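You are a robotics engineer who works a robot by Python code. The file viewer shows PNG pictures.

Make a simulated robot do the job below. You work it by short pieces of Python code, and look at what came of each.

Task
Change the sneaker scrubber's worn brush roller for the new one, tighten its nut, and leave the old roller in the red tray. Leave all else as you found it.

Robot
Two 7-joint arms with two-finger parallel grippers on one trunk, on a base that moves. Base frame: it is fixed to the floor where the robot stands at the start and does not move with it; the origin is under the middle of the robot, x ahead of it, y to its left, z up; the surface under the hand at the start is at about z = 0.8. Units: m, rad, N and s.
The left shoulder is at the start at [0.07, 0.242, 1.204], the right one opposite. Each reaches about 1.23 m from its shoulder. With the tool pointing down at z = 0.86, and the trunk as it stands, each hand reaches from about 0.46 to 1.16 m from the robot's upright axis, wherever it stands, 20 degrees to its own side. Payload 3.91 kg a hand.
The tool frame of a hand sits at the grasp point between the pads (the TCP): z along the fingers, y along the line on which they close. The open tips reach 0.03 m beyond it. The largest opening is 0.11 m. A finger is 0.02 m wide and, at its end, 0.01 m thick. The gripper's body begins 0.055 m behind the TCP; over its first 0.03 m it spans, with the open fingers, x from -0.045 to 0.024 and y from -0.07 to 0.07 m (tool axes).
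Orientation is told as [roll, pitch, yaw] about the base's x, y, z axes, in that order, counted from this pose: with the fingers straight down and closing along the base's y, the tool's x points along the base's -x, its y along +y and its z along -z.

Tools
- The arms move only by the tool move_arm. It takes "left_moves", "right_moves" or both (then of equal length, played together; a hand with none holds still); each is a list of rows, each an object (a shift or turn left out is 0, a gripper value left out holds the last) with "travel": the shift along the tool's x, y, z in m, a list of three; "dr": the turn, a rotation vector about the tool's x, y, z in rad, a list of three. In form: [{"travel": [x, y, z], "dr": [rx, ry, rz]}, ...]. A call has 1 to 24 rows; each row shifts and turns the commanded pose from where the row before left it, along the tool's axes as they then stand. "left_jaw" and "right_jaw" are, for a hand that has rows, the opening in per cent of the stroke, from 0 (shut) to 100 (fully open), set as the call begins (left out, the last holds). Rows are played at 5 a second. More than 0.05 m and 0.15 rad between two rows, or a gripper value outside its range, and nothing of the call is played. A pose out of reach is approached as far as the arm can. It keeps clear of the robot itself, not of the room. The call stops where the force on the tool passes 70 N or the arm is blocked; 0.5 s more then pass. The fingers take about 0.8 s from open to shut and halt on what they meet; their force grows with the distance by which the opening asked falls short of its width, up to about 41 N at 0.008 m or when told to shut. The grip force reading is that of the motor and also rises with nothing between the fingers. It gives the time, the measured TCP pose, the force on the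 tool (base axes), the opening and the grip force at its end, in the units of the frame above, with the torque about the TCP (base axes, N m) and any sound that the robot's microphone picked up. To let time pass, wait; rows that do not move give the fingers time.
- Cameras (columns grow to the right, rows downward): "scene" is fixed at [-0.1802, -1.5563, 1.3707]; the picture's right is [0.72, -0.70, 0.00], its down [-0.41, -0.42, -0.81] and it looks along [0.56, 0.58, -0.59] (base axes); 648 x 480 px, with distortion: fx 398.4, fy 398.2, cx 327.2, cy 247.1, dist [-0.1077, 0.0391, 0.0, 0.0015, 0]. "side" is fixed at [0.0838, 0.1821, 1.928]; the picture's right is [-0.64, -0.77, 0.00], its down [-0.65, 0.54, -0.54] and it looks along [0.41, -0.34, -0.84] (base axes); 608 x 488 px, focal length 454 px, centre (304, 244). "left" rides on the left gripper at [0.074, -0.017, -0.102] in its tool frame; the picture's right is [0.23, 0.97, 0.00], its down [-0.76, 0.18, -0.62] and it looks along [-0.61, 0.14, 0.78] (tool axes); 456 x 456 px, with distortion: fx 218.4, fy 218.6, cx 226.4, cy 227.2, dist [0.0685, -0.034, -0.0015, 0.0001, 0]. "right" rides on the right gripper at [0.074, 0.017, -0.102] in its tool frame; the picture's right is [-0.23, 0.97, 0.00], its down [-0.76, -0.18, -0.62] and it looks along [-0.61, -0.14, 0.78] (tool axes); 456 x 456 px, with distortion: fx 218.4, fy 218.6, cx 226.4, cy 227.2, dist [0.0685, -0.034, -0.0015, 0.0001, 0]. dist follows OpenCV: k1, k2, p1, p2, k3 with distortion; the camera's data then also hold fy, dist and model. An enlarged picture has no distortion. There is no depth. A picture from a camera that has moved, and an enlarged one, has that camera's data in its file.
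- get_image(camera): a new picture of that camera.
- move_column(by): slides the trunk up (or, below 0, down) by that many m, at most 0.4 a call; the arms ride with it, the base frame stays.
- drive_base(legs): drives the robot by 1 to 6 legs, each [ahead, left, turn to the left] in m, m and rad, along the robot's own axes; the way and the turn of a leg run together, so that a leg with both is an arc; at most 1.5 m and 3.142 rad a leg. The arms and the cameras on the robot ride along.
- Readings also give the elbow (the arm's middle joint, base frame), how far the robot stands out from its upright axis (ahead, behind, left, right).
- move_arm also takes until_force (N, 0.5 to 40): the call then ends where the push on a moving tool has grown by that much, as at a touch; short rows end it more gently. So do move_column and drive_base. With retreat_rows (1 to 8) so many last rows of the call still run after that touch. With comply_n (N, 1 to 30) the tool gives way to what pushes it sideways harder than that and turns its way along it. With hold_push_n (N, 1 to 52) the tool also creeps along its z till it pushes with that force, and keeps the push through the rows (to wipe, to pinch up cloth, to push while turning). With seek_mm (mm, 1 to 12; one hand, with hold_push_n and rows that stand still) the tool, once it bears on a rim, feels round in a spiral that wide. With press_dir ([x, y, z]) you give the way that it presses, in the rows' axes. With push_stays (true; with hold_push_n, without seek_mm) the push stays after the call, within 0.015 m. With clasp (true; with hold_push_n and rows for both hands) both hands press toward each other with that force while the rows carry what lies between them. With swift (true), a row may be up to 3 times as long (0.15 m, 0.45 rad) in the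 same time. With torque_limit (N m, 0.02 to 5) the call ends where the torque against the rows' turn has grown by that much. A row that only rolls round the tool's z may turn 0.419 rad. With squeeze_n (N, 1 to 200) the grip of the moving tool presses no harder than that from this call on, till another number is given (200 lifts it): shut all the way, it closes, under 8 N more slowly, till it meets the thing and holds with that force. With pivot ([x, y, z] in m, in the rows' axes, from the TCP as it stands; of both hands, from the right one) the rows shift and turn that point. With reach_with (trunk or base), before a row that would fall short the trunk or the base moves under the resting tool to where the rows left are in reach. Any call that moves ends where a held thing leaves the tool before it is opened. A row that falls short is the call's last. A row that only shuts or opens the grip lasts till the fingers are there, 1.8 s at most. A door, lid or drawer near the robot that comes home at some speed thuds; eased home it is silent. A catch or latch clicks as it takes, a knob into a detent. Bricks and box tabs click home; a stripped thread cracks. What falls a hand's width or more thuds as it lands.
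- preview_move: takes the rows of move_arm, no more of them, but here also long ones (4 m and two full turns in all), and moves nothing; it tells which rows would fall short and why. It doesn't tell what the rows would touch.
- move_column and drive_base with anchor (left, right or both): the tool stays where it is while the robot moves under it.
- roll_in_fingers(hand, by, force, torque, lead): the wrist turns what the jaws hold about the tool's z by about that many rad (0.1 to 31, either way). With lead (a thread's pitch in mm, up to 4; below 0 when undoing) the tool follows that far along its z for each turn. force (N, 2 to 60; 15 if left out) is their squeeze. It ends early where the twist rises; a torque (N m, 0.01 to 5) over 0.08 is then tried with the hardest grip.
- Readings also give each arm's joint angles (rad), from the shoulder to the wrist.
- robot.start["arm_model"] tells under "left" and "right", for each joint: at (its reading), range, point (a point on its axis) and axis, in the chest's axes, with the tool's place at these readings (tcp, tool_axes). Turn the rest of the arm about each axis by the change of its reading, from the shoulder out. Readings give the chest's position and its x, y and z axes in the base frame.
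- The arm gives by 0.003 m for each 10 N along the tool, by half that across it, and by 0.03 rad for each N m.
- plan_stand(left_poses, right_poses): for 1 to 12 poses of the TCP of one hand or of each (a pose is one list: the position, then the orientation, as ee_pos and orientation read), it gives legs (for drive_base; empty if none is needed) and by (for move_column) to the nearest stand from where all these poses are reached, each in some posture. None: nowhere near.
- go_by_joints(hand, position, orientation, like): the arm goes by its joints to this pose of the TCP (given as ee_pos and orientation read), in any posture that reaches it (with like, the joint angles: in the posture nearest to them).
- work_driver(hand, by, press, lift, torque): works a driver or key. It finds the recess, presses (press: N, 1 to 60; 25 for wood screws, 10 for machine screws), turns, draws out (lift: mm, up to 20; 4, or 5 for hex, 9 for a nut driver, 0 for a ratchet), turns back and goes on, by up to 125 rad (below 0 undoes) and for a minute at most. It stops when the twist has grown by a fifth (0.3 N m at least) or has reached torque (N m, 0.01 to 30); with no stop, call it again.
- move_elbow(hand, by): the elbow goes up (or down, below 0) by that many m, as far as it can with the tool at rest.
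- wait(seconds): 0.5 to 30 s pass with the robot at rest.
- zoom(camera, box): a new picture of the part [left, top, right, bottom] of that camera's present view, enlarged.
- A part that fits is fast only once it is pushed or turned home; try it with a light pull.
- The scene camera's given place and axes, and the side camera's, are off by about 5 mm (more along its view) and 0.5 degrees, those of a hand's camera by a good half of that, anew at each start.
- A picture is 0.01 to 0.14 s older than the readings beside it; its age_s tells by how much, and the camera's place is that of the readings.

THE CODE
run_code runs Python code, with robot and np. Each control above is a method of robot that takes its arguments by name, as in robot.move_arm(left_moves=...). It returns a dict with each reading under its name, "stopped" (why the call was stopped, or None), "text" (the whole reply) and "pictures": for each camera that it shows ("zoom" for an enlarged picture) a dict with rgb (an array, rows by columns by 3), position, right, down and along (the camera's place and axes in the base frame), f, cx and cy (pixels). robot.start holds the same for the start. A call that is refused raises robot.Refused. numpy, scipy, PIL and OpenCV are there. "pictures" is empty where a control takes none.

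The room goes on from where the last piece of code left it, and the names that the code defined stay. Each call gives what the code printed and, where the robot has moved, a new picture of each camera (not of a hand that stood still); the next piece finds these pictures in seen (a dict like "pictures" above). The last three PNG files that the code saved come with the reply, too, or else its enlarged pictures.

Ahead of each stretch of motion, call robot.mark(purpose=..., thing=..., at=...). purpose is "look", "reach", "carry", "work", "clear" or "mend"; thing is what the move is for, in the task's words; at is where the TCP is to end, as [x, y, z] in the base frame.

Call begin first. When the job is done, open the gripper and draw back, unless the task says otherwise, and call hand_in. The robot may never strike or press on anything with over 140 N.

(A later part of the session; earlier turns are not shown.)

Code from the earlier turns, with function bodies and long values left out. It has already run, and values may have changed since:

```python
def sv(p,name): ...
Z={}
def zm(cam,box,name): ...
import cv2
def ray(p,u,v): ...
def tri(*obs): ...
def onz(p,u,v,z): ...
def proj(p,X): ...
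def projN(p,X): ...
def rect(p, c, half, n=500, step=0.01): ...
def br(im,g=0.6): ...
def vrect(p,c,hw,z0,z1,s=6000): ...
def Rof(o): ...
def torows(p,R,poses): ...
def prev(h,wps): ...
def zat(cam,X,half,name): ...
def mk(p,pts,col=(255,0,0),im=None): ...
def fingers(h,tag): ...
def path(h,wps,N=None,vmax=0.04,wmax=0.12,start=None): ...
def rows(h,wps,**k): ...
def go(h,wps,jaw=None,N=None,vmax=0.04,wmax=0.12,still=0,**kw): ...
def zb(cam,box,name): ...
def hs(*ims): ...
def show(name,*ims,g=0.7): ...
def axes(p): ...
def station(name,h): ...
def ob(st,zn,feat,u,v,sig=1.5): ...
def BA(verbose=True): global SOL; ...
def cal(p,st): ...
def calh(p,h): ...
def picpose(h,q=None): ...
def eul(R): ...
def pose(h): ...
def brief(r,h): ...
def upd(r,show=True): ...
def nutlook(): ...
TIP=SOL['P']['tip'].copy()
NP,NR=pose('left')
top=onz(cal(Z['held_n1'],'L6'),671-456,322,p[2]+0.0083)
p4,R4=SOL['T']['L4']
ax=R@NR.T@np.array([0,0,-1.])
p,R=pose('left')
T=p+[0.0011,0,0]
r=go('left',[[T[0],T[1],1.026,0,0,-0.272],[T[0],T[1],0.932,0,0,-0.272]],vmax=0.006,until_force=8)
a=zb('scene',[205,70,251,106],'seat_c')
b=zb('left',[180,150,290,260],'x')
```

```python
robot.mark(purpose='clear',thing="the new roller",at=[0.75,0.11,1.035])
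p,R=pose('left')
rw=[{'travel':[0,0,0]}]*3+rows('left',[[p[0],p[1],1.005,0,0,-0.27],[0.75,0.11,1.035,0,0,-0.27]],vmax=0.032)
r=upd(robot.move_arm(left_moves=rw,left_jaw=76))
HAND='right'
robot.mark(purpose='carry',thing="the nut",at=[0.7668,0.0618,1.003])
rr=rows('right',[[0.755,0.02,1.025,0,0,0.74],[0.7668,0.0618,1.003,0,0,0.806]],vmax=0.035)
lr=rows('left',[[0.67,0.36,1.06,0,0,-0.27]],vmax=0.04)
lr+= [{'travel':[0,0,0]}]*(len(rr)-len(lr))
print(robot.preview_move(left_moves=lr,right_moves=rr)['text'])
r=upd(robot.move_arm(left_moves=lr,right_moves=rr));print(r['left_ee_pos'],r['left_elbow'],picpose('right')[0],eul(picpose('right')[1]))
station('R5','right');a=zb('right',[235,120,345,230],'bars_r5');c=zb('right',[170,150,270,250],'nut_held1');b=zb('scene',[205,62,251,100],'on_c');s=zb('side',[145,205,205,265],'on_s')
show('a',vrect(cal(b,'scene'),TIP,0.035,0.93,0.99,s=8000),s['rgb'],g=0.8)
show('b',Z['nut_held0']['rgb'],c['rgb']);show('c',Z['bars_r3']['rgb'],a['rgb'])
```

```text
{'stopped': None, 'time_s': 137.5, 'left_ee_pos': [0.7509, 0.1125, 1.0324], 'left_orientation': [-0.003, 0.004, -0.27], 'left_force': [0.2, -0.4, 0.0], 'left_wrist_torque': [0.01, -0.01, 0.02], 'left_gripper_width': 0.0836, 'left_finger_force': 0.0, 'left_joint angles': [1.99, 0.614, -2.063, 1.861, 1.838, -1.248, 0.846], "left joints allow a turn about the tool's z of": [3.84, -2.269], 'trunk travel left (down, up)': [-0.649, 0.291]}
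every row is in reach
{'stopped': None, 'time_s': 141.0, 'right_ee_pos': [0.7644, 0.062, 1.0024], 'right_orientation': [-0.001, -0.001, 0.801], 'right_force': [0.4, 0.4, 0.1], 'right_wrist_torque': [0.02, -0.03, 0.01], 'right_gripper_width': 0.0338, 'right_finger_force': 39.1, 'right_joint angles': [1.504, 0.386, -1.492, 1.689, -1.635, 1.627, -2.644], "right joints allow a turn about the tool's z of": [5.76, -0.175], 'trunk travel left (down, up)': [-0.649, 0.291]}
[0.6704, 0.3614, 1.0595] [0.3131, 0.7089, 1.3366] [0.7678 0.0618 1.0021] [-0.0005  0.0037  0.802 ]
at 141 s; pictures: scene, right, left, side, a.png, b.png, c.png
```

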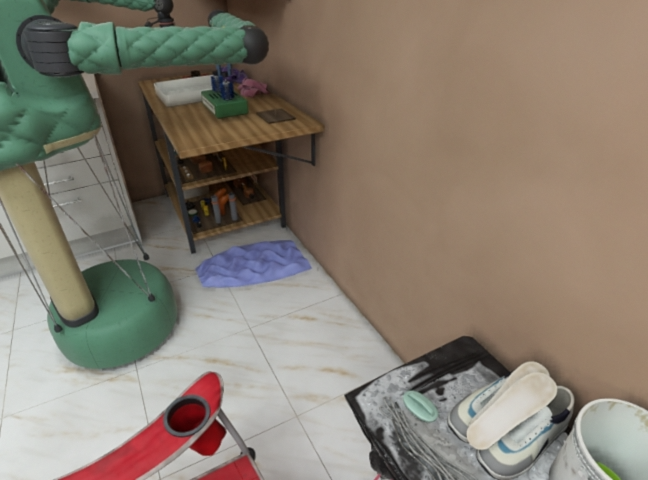

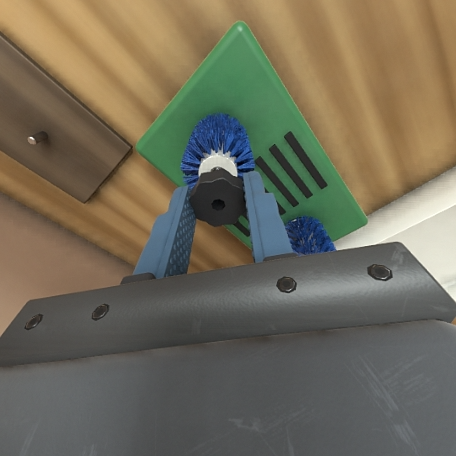

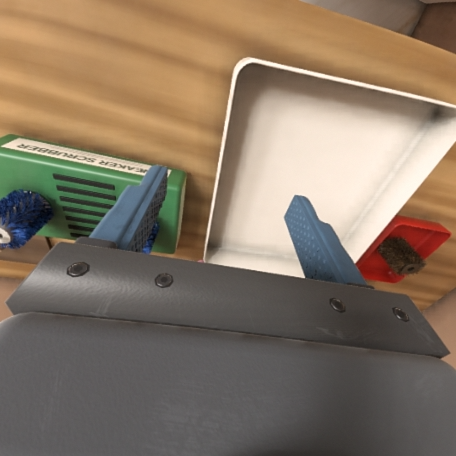

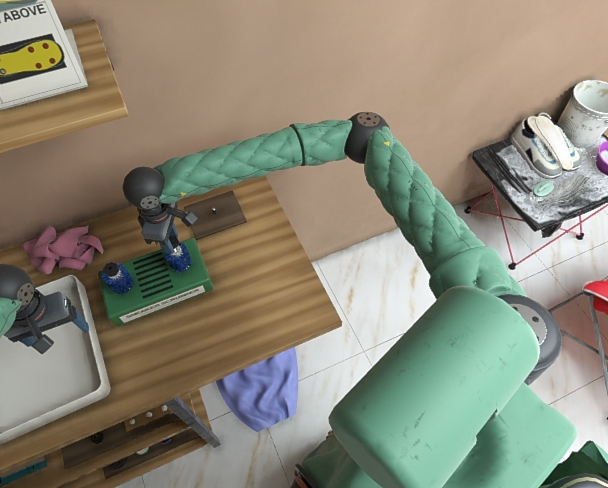

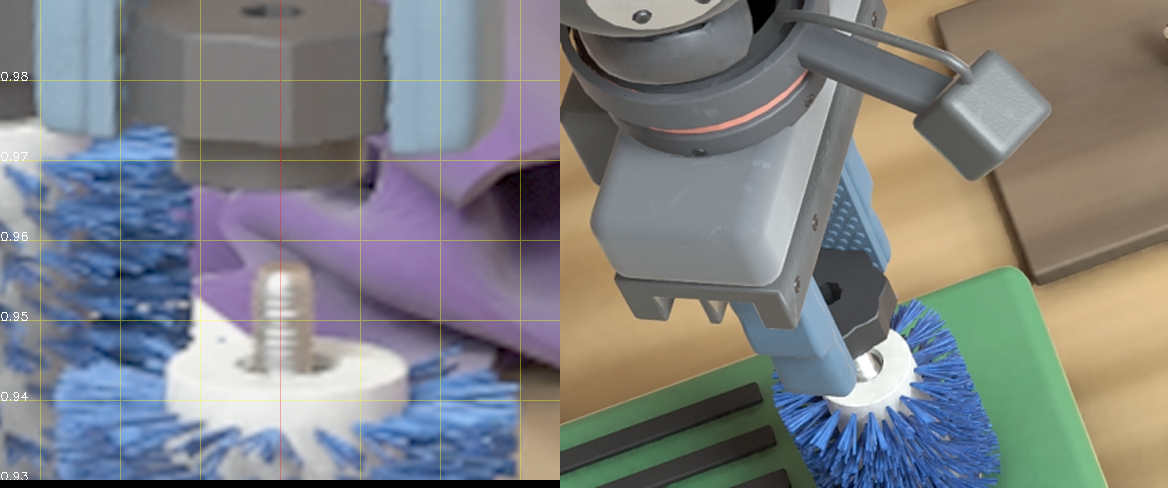

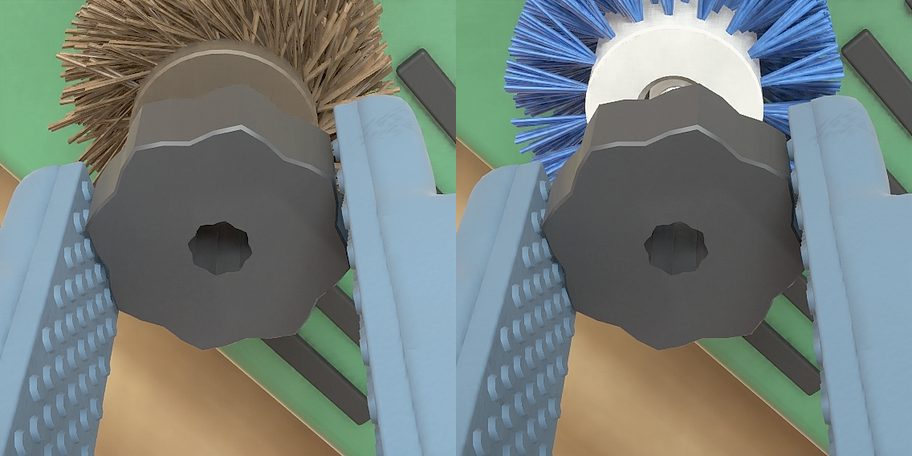

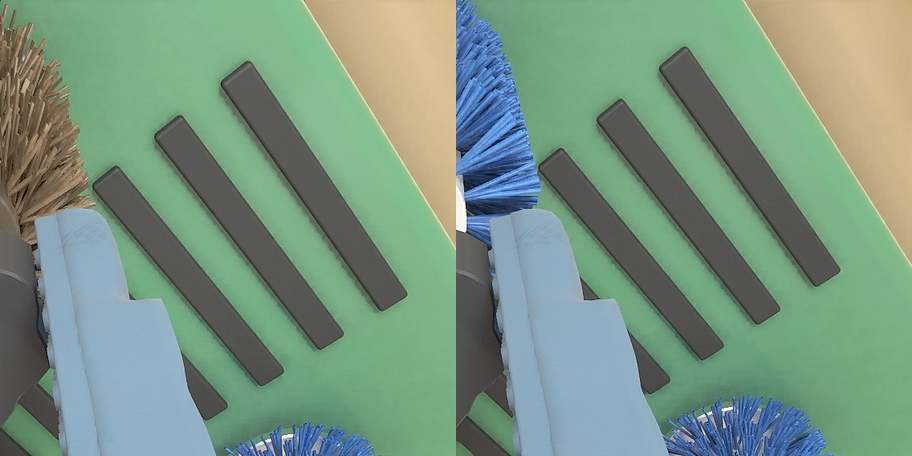

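```python
for st,zn,L in [('R3','bars_r3',dict(b0R=(236,72.5),b1R=(168,126.5),b0L=(394.5,303.5))),('R5','bars_r5',dict(b0R=(674-456,57.5),b1R=(610-456,110),b0L=(827.5-456,279.5)))]:
    for k,uv in L.items(): ob(st,zn,k,*uv)
BA(False);TIP=SOL['P']['tip'].copy()
for st,zn in(('R3','nut_held0'),('R5','nut_held1')):
    p,R=SOL['T'][st];print(st,p,eul(R),onz(cal(Z[zn],st),220,249,p[2]-0.0136))
print('side',onz(cal(Z['on_s'],'side'),271,293,0.9887))
show('a',rect(cal(Z['nut_held1'],'R5'),np.r_[TIP[:2],0.9447],0.02,step=0.005),rect(cal(Z['on_s'],'side'),np.r_[TIP[:2],0.9887],0.02,step=0.005),rect(cal(Z['off_s'],'side'),np.r_[TIP[:2],0.976],0.02,step=0.005),g=0.9)
```

```text
rms 0.4955418039661453 [('both_s', 'mFR', np.float64(1.0)), ('left_f-1_1', ('f', 'L1', -1, 1), np.float64(1.0)), ('left_f-1_0', ('f', 'L0', -1, -1), np.float64(1.0)), ('bars_l0', 'b0L', np.float64(1.0)), ('bars_r5', 'b0L', np.float64(0.9))]
b0L [0.7443 0.1897 0.8731] [0.0004 0.0005 0.0018]
b0R [0.7237 0.1128 0.8728] [0.0004 0.0004 0.0018]
b1R [0.7413 0.1081 0.873 ] [0.0004 0.0004 0.0018]
b3L [0.7973 0.1756 0.8729] [0.0006 0.0005 0.0019]
b4L [0.8152 0.1707 0.8727] [0.0007 0.0006 0.002 ]
b6L [0.8506 0.1611 0.8731] [0.0007 0.0006 0.002 ]
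b6R [0.83   0.0841 0.8728] [0.0005 0.0005 0.0018]
mBL [ 0.9801 -0.0563  0.808 ] [0.0022 0.0008 0.0033]
mBR [ 0.937  -0.2097  0.809 ] [0.001  0.0008 0.0021]
mFL [ 0.855  -0.0234  0.8085] [0.0007 0.0007 0.0019]
mFR [ 0.8132 -0.1764  0.808 ] [0.0008 0.0007 0.0019]
new [ 0.8961 -0.1168  0.8792] [0.0007 0.0005 0.0019]
nut [0.7667 0.0616 0.9653] [0.0004 0.0004 0.0017]
nut2 [0.8074 0.2122 0.9652] [0.0008 0.001  0.0019]
tip [0.7667 0.0617 0.9564] [0.0006 0.0003 0.0018]
R3 [0.7671 0.0623 0.9893] [-0.0042  0.0066  0.8061] [0.7666 0.0618 0.9757]
R5 [0.7654 0.0618 1.0023] [-0.0009  0.0004  0.8016] [0.765  0.0615 0.9887]
side [0.7648 0.061  0.9887]
at 141 s; pictures: a.png
```

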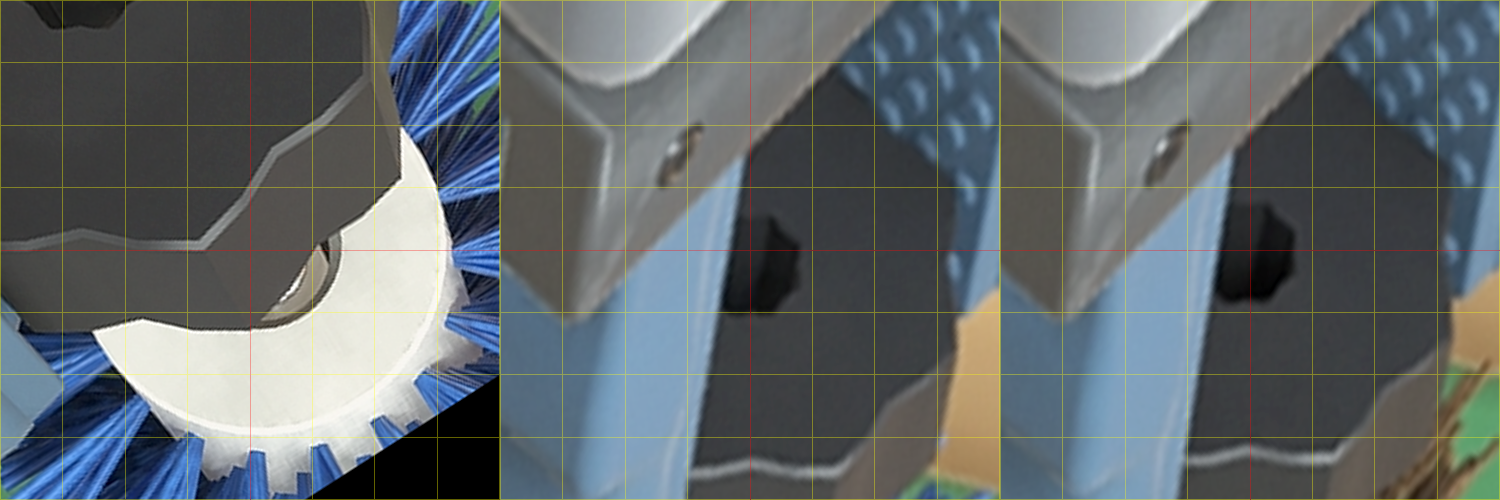

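```python
p,R=pose('right');T=p+[0.0014,0.0001,0]
robot.mark(purpose='carry',thing="the nut",at=[0.7668,0.0619,0.984])
r=go('right',[[T[0],T[1],0.996,0,0,0.802],[T[0],T[1],0.980,0,0,0.802]],vmax=0.002,until_force=4)
print(picpose('right')[0]);NUT=np.r_[TIP[:2],0.9653];nutlook()
```

```text
{'stopped': "stopped in row 10 (right hand): the force on the tool changed by as much as was asked; the commanded pose now lies on the row's line, as far along as the tool got", 'time_s': 143.6, 'right_ee_pos': [0.7672, 0.0626, 0.9896], 'right_orientation': [-0.002, 0.001, 0.808], 'right_force': [0.8, 0.0, -0.3], 'right_wrist_torque': [0.01, 0.01, -0.01], 'right_gripper_width': 0.0338, 'right_finger_force': 39.9, 'right_joint angles': [1.492, 0.382, -1.501, 1.681, -1.648, 1.616, -2.658], "right joints allow a turn about the tool's z of": [5.76, -0.175], 'trunk travel left (down, up)': [-0.649, 0.291], 'stopped in row 10 (right hand)': "the force on the tool changed by as much as was asked; the commanded pose now lies on the row's line, as far along as the tool got"}
[0.7692 0.0642 0.9885]
at 144 s; pictures: scene, right, side, a.png
```

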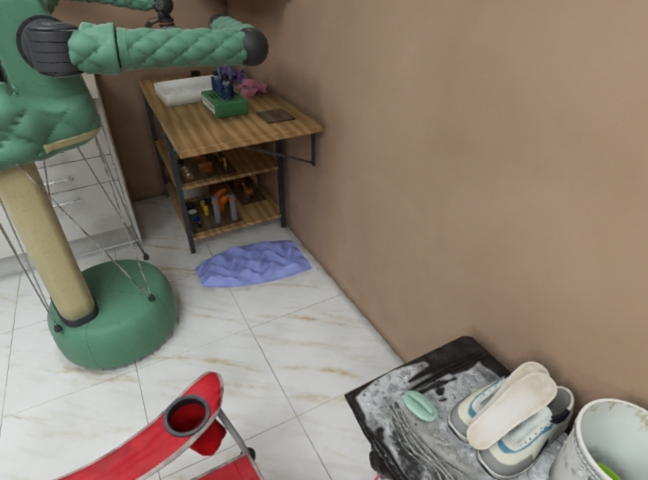

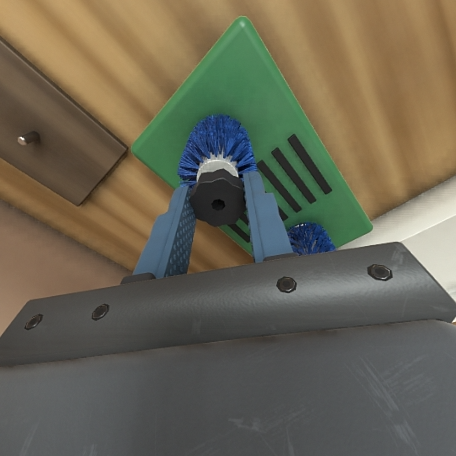

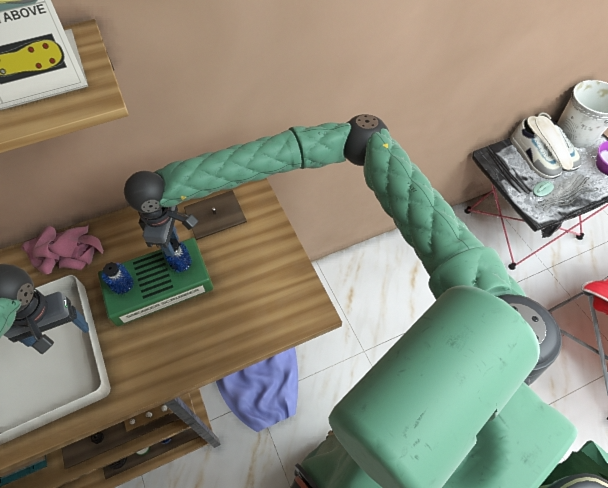

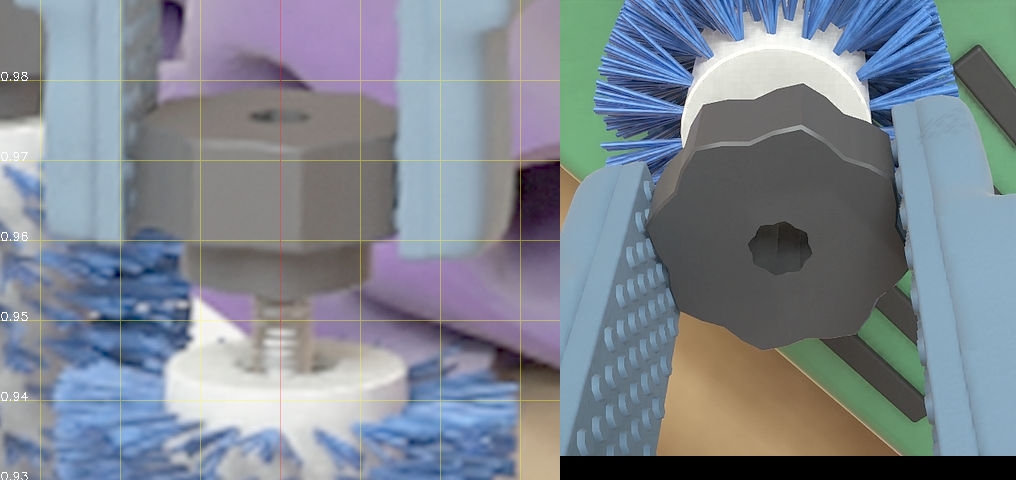

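```python
station('R6','right');a=zb('right',[235,120,345,230],'bars_r6');Z['nut_held2']=Z['x'];s=zb('side',[145,205,205,265],'on_s2')
show('a',a['rgb'],rect(cal(s,'side'),np.r_[TIP[:2],0.9755],0.02,step=0.005),rect(cal(Z['off_s'],'side'),np.r_[TIP[:2],0.976],0.02,step=0.005))
show('b',vrect(cal(Z['off_c'],'scene'),TIP,0.025,0.94,0.985,s=11000),vrect(cal(Z['h_c4'],'scene'),TIP,0.025,0.94,0.985,s=11000))
c=zb('left',[0,205,70,275],'x');show('c',c['rgb'])
```

```text
at 144 s; pictures: a.png, b.png, c.png
```

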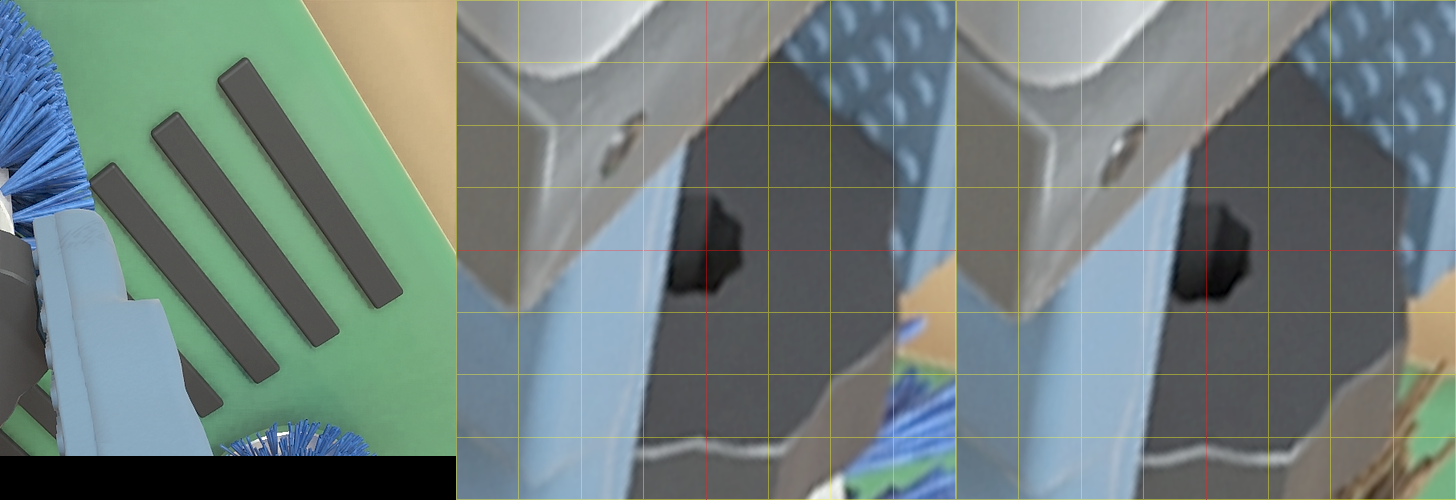

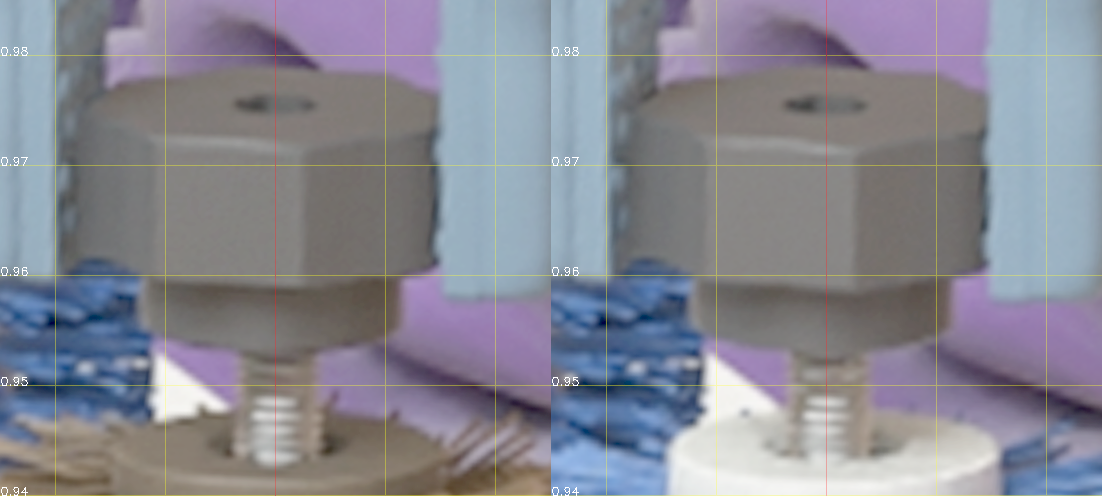

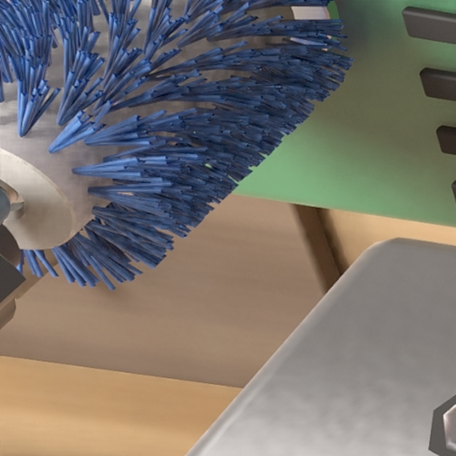

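```python
p,R=pose('right')
robot.mark(purpose='work',thing="the nut",at=[0.7668,0.0619,0.984])
rw=[{'travel':list(map(float,R.T@[-0.0005,-0.0003,0]))}]+[{'travel':[0,0,0]}]*7
r=upd(robot.move_arm(right_moves=rw,hold_push_n=5))
print(picpose('right')[0]);nutlook()
```

```text
{'stopped': None, 'time_s': 145.5, 'right_ee_pos': [0.7668, 0.0625, 0.9839], 'right_orientation': [-0.005, 0.004, 0.81], 'right_force': [1.0, -3.8, 5.7], 'right_mean force': [0.83, -3.42, 1.92], 'right_wrist_torque': [-0.14, -0.02, -0.02], 'right_gripper_width': 0.0338, 'right_finger_force': 39.3, 'right_joint angles': [1.489, 0.382, -1.506, 1.681, -1.655, 1.613, -2.656], "right joints allow a turn about the tool's z of": [5.76, -0.175], 'trunk travel left (down, up)': [-0.649, 0.291]}
[0.7684 0.062  0.9836]
at 146 s; pictures: scene, right, side, a.png
```

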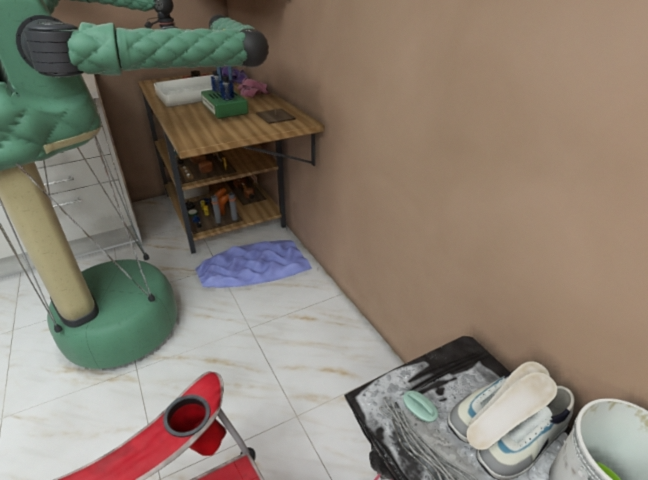

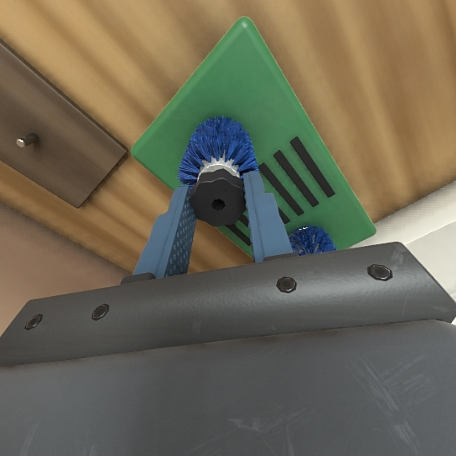

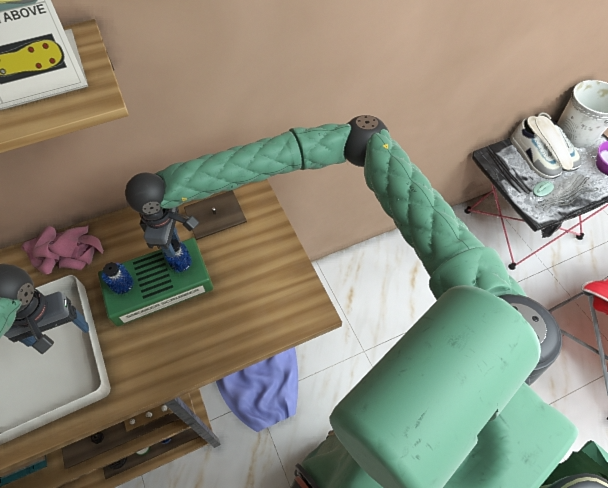

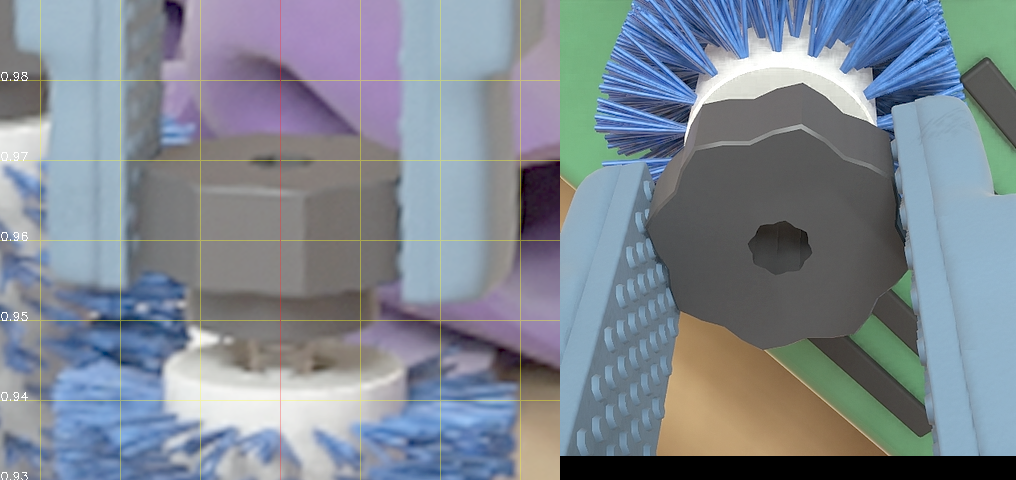

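```python
robot.mark(purpose='work',thing="the nut",at=[0.7668,0.0619,0.979])
r=upd(robot.roll_in_fingers(hand='right',by=31,force=15,lead=1.25,torque=0.6))
print(r['text'][-600:]);nutlook()
show('b',vrect(cal(Z['old_c'],'scene'),TIP,0.025,0.935,0.98,s=11000),vrect(cal(Z['h_c4'],'scene'),TIP,0.025,0.935,0.98,s=11000))
```

```text
{'stopped': 'the twist at the wrist rose to the torque asked for', 'time_s': 217.9, 'right_ee_pos': [0.767, 0.0616, 0.9794], 'right_orientation': [-0.004, -0.001, -1.877], 'right_force': [0.1, 0.4, 0.2], 'right_mean force': [-0.38, 0.09, 0.0], 'right_wrist_torque': [0.0, -0.02, -0.03], 'right_gripper_width': 0.0528, 'right_finger_force': 0.1, 'right_joint angles': [1.428, 0.379, -1.436, 1.679, -1.7, 1.66, 0.019], 'trunk travel left (down, up)': [-0.649, 0.291], 'fingers rolled': 25.691, 'strokes': 11}
1, 0.4, 0.2]
right_mean force: [-0.38, 0.09, 0.0]
right_wrist_torque: [0.0, -0.02, -0.03]
right_gripper_width: 0.0528
right_finger_force: 0.1
right_joint angles: [1.428, 0.379, -1.436, 1.679, -1.7, 1.66, 0.019]
right_elbow: [0.5802, -0.4072, 1.1361]
trunk travel left (down, up): [-0.649, 0.291]
robot x, y, heading: [-0.002, 0.0006, 0.002]
stands out: [0.83, 0.27, 0.809, 0.485]
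chest position: [0.0117, 0.0029, 1.2027]
chest axes: [[1.0, -0.0001, -0.0098], [0.0, 1.0, -0.003], [0.0098, 0.0029, 0.9999]]
fingers rolled: 25.691
strokes: 11
stopped: the twist at the wrist rose to the torque asked for
at 218 s; pictures: scene, right, side, a.png, b.png
```

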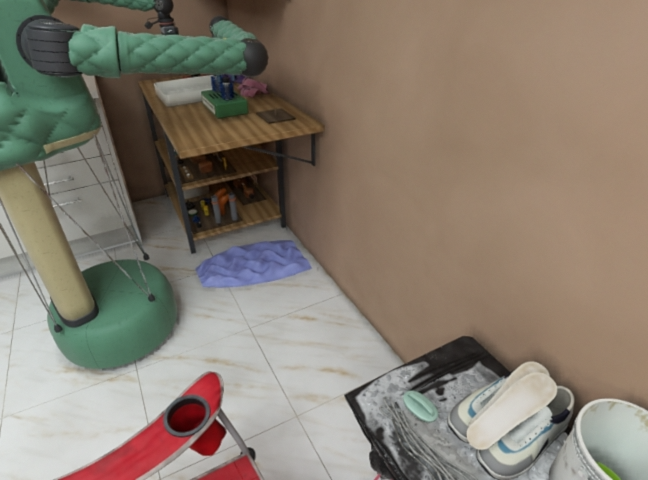

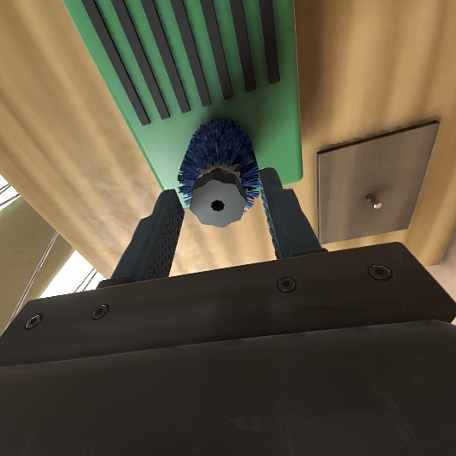

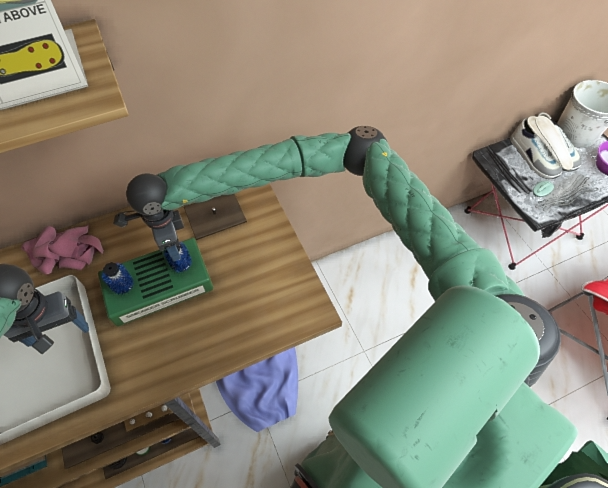

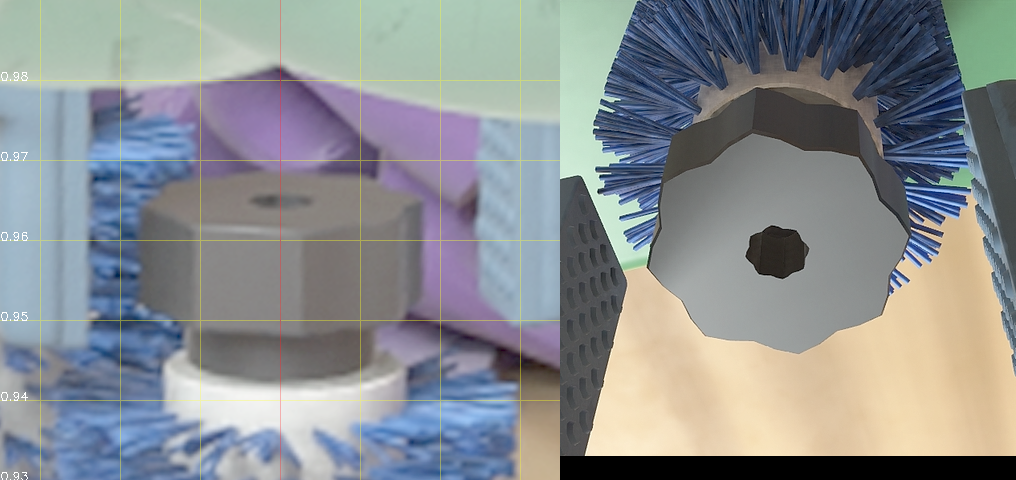

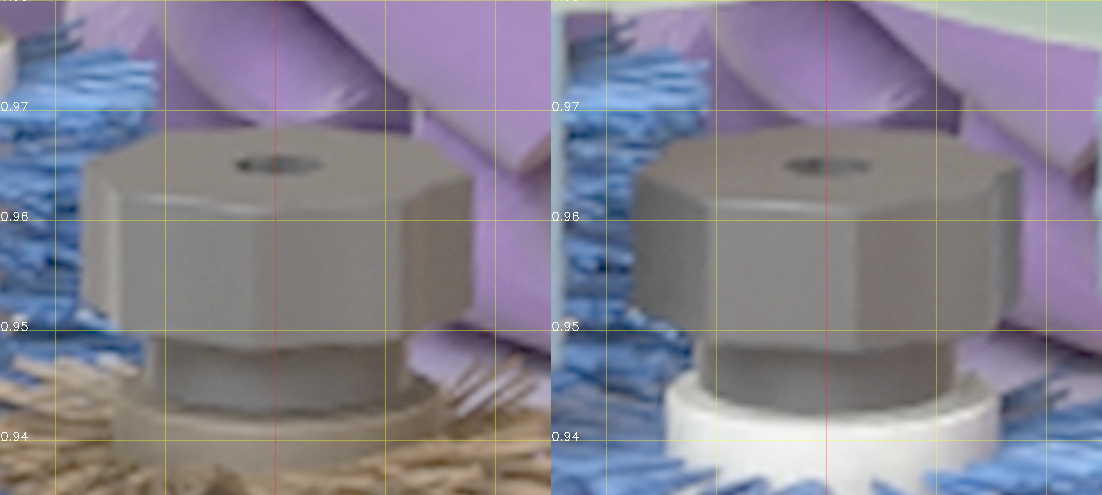

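```python
ims=[zb('scene',[205,70,251,106],'fin_c')['rgb'].astype(float) for _ in range(2)]
A=Z['old_c']['rgb'].astype(float).mean(2);B=np.mean(ims,0).mean(2)
def cen(I,u,v):
    w=I[v-7:v+8,u-18:u+19];bg=np.median(np.r_[w[0],w[-1],w[:,0],w[:,-1]]);d=np.clip(bg-w-2,0,None)
    return (d.sum(0)@np.arange(u-18,u+19))/d.sum(),(d.sum(1)@np.arange(v-7,v+8))/d.sum()
print(cen(A,293,107),cen(B,293,107),'px per mm',np.linalg.norm(proj(Z['old_c'],NUT)-proj(Z['old_c'],NUT+[0,0,.001])))
show('a',cv2.resize(Z['old_c']['rgb'][80:210,220:380],None,fx=4,fy=4),cv2.resize(Z['fin_c']['rgb'][80:210,220:380],None,fx=4,fy=4))
```

```text
(np.float64(291.34005825871185), np.float64(107.1848095803215)) (np.float64(290.02057514137886), np.float64(106.77361328360003)) px per mm 3.0810184715765043
at 218 s; pictures: a.png
```

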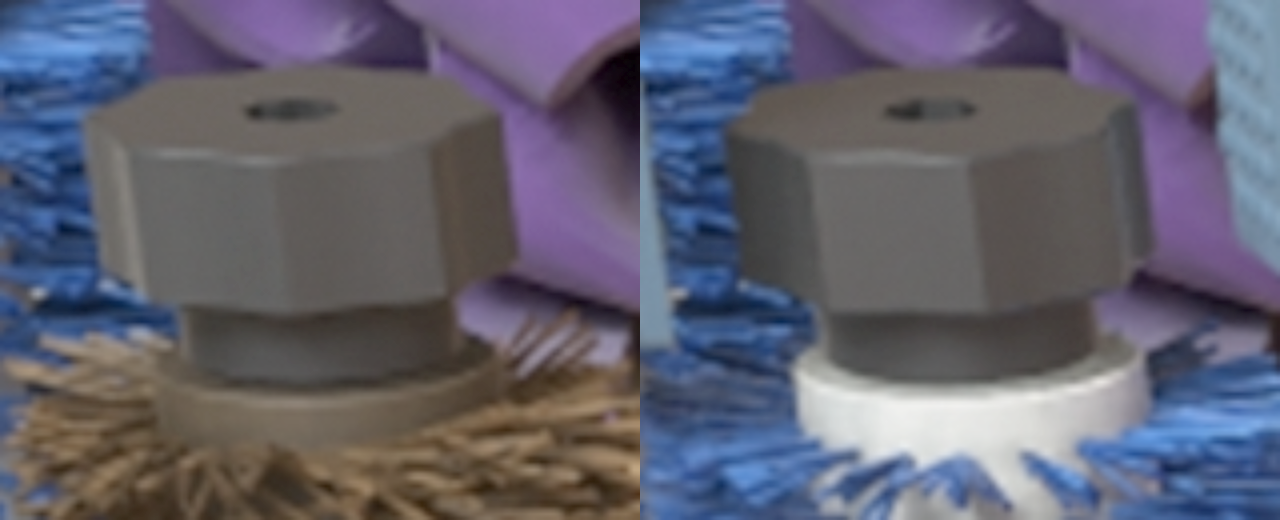

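```python
robot.mark(purpose='clear',thing="the nut",at=[0.70,-0.15,1.12])
p,R=pose('right')
r=go('right',[[p[0],p[1],1.02,0,0,-1.877],[0.70,-0.15,1.12,0,0,-1.877]],jaw=100,vmax=0.035)
a=zb('scene',[135,55,305,135],'end_c');b=zb('side',[85,215,225,330],'end_s');c=zb('left',[345,200,456,300],'end_l')
show('a',a['rgb'],c['rgb'],g=0.9);show('b',Z['s1']['rgb'],b['rgb'],g=0.9)
```

```text
{'stopped': None, 'time_s': 220.6, 'right_ee_pos': [0.6969, -0.1499, 1.1195], 'right_orientation': [-0.002, 0.0, -1.877], 'right_force': [-0.7, 0.2, -0.5], 'right_wrist_torque': [0.01, -0.01, -0.02], 'right_gripper_width': 0.1098, 'right_finger_force': 0.0, 'right_joint angles': [1.585, 0.778, -1.361, 1.981, -1.478, 1.761, -0.052], "right joints allow a turn about the tool's z of": [2.967, -2.793], 'trunk travel left (down, up)': [-0.649, 0.291]}
at 221 s; pictures: scene, right, side, a.png, b.png
```

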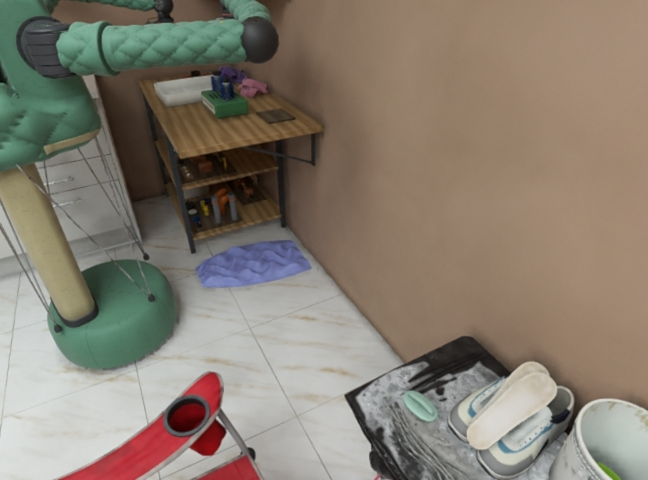

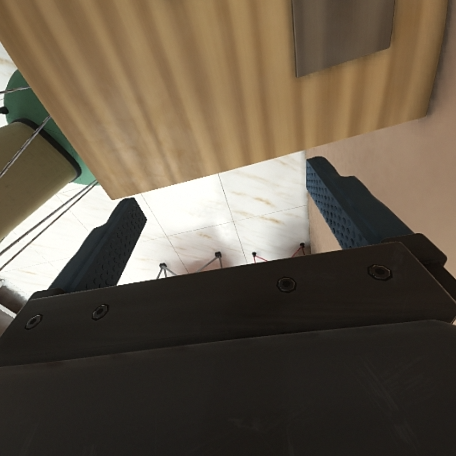

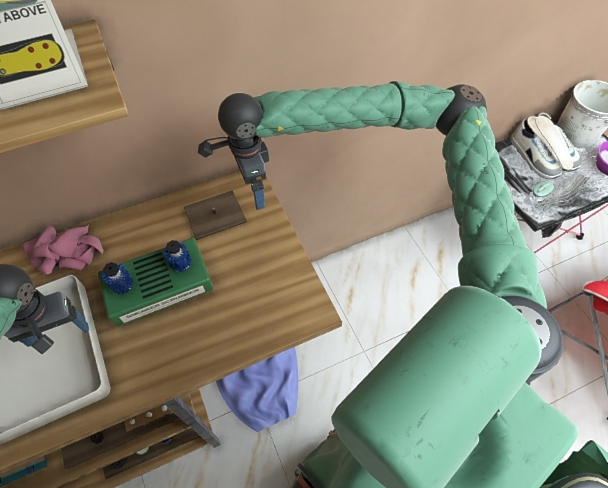

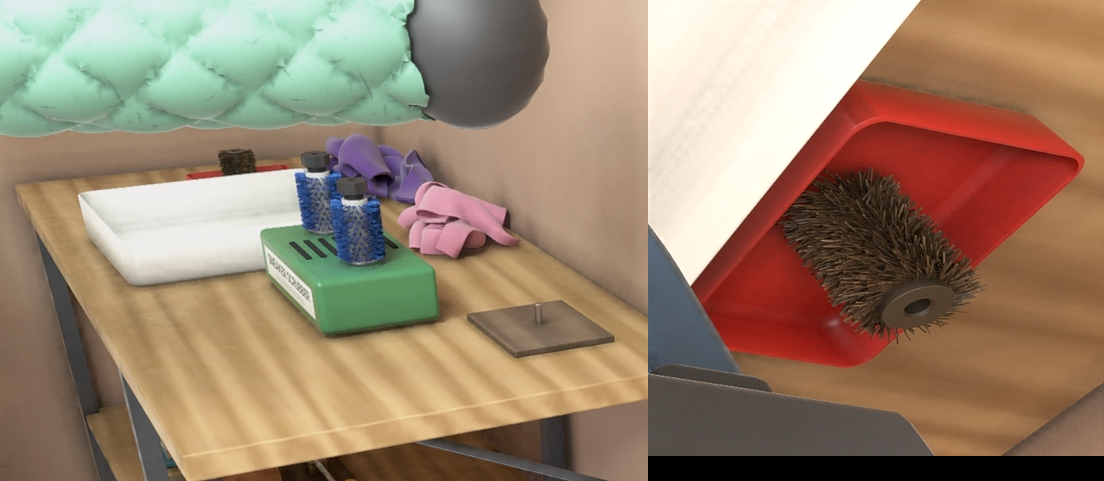

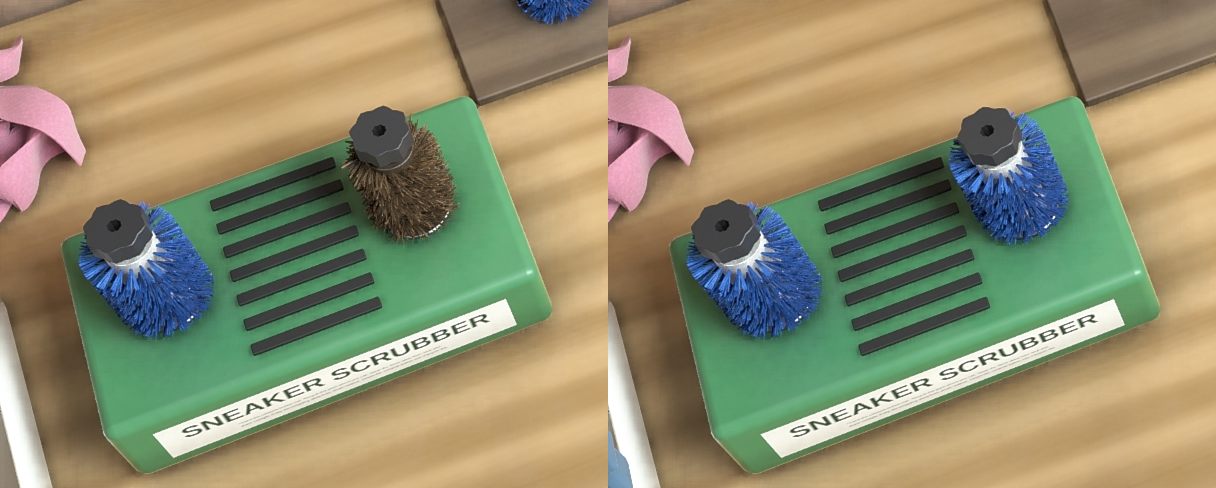

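Request:
hand_in()

```text
Handed in.
```

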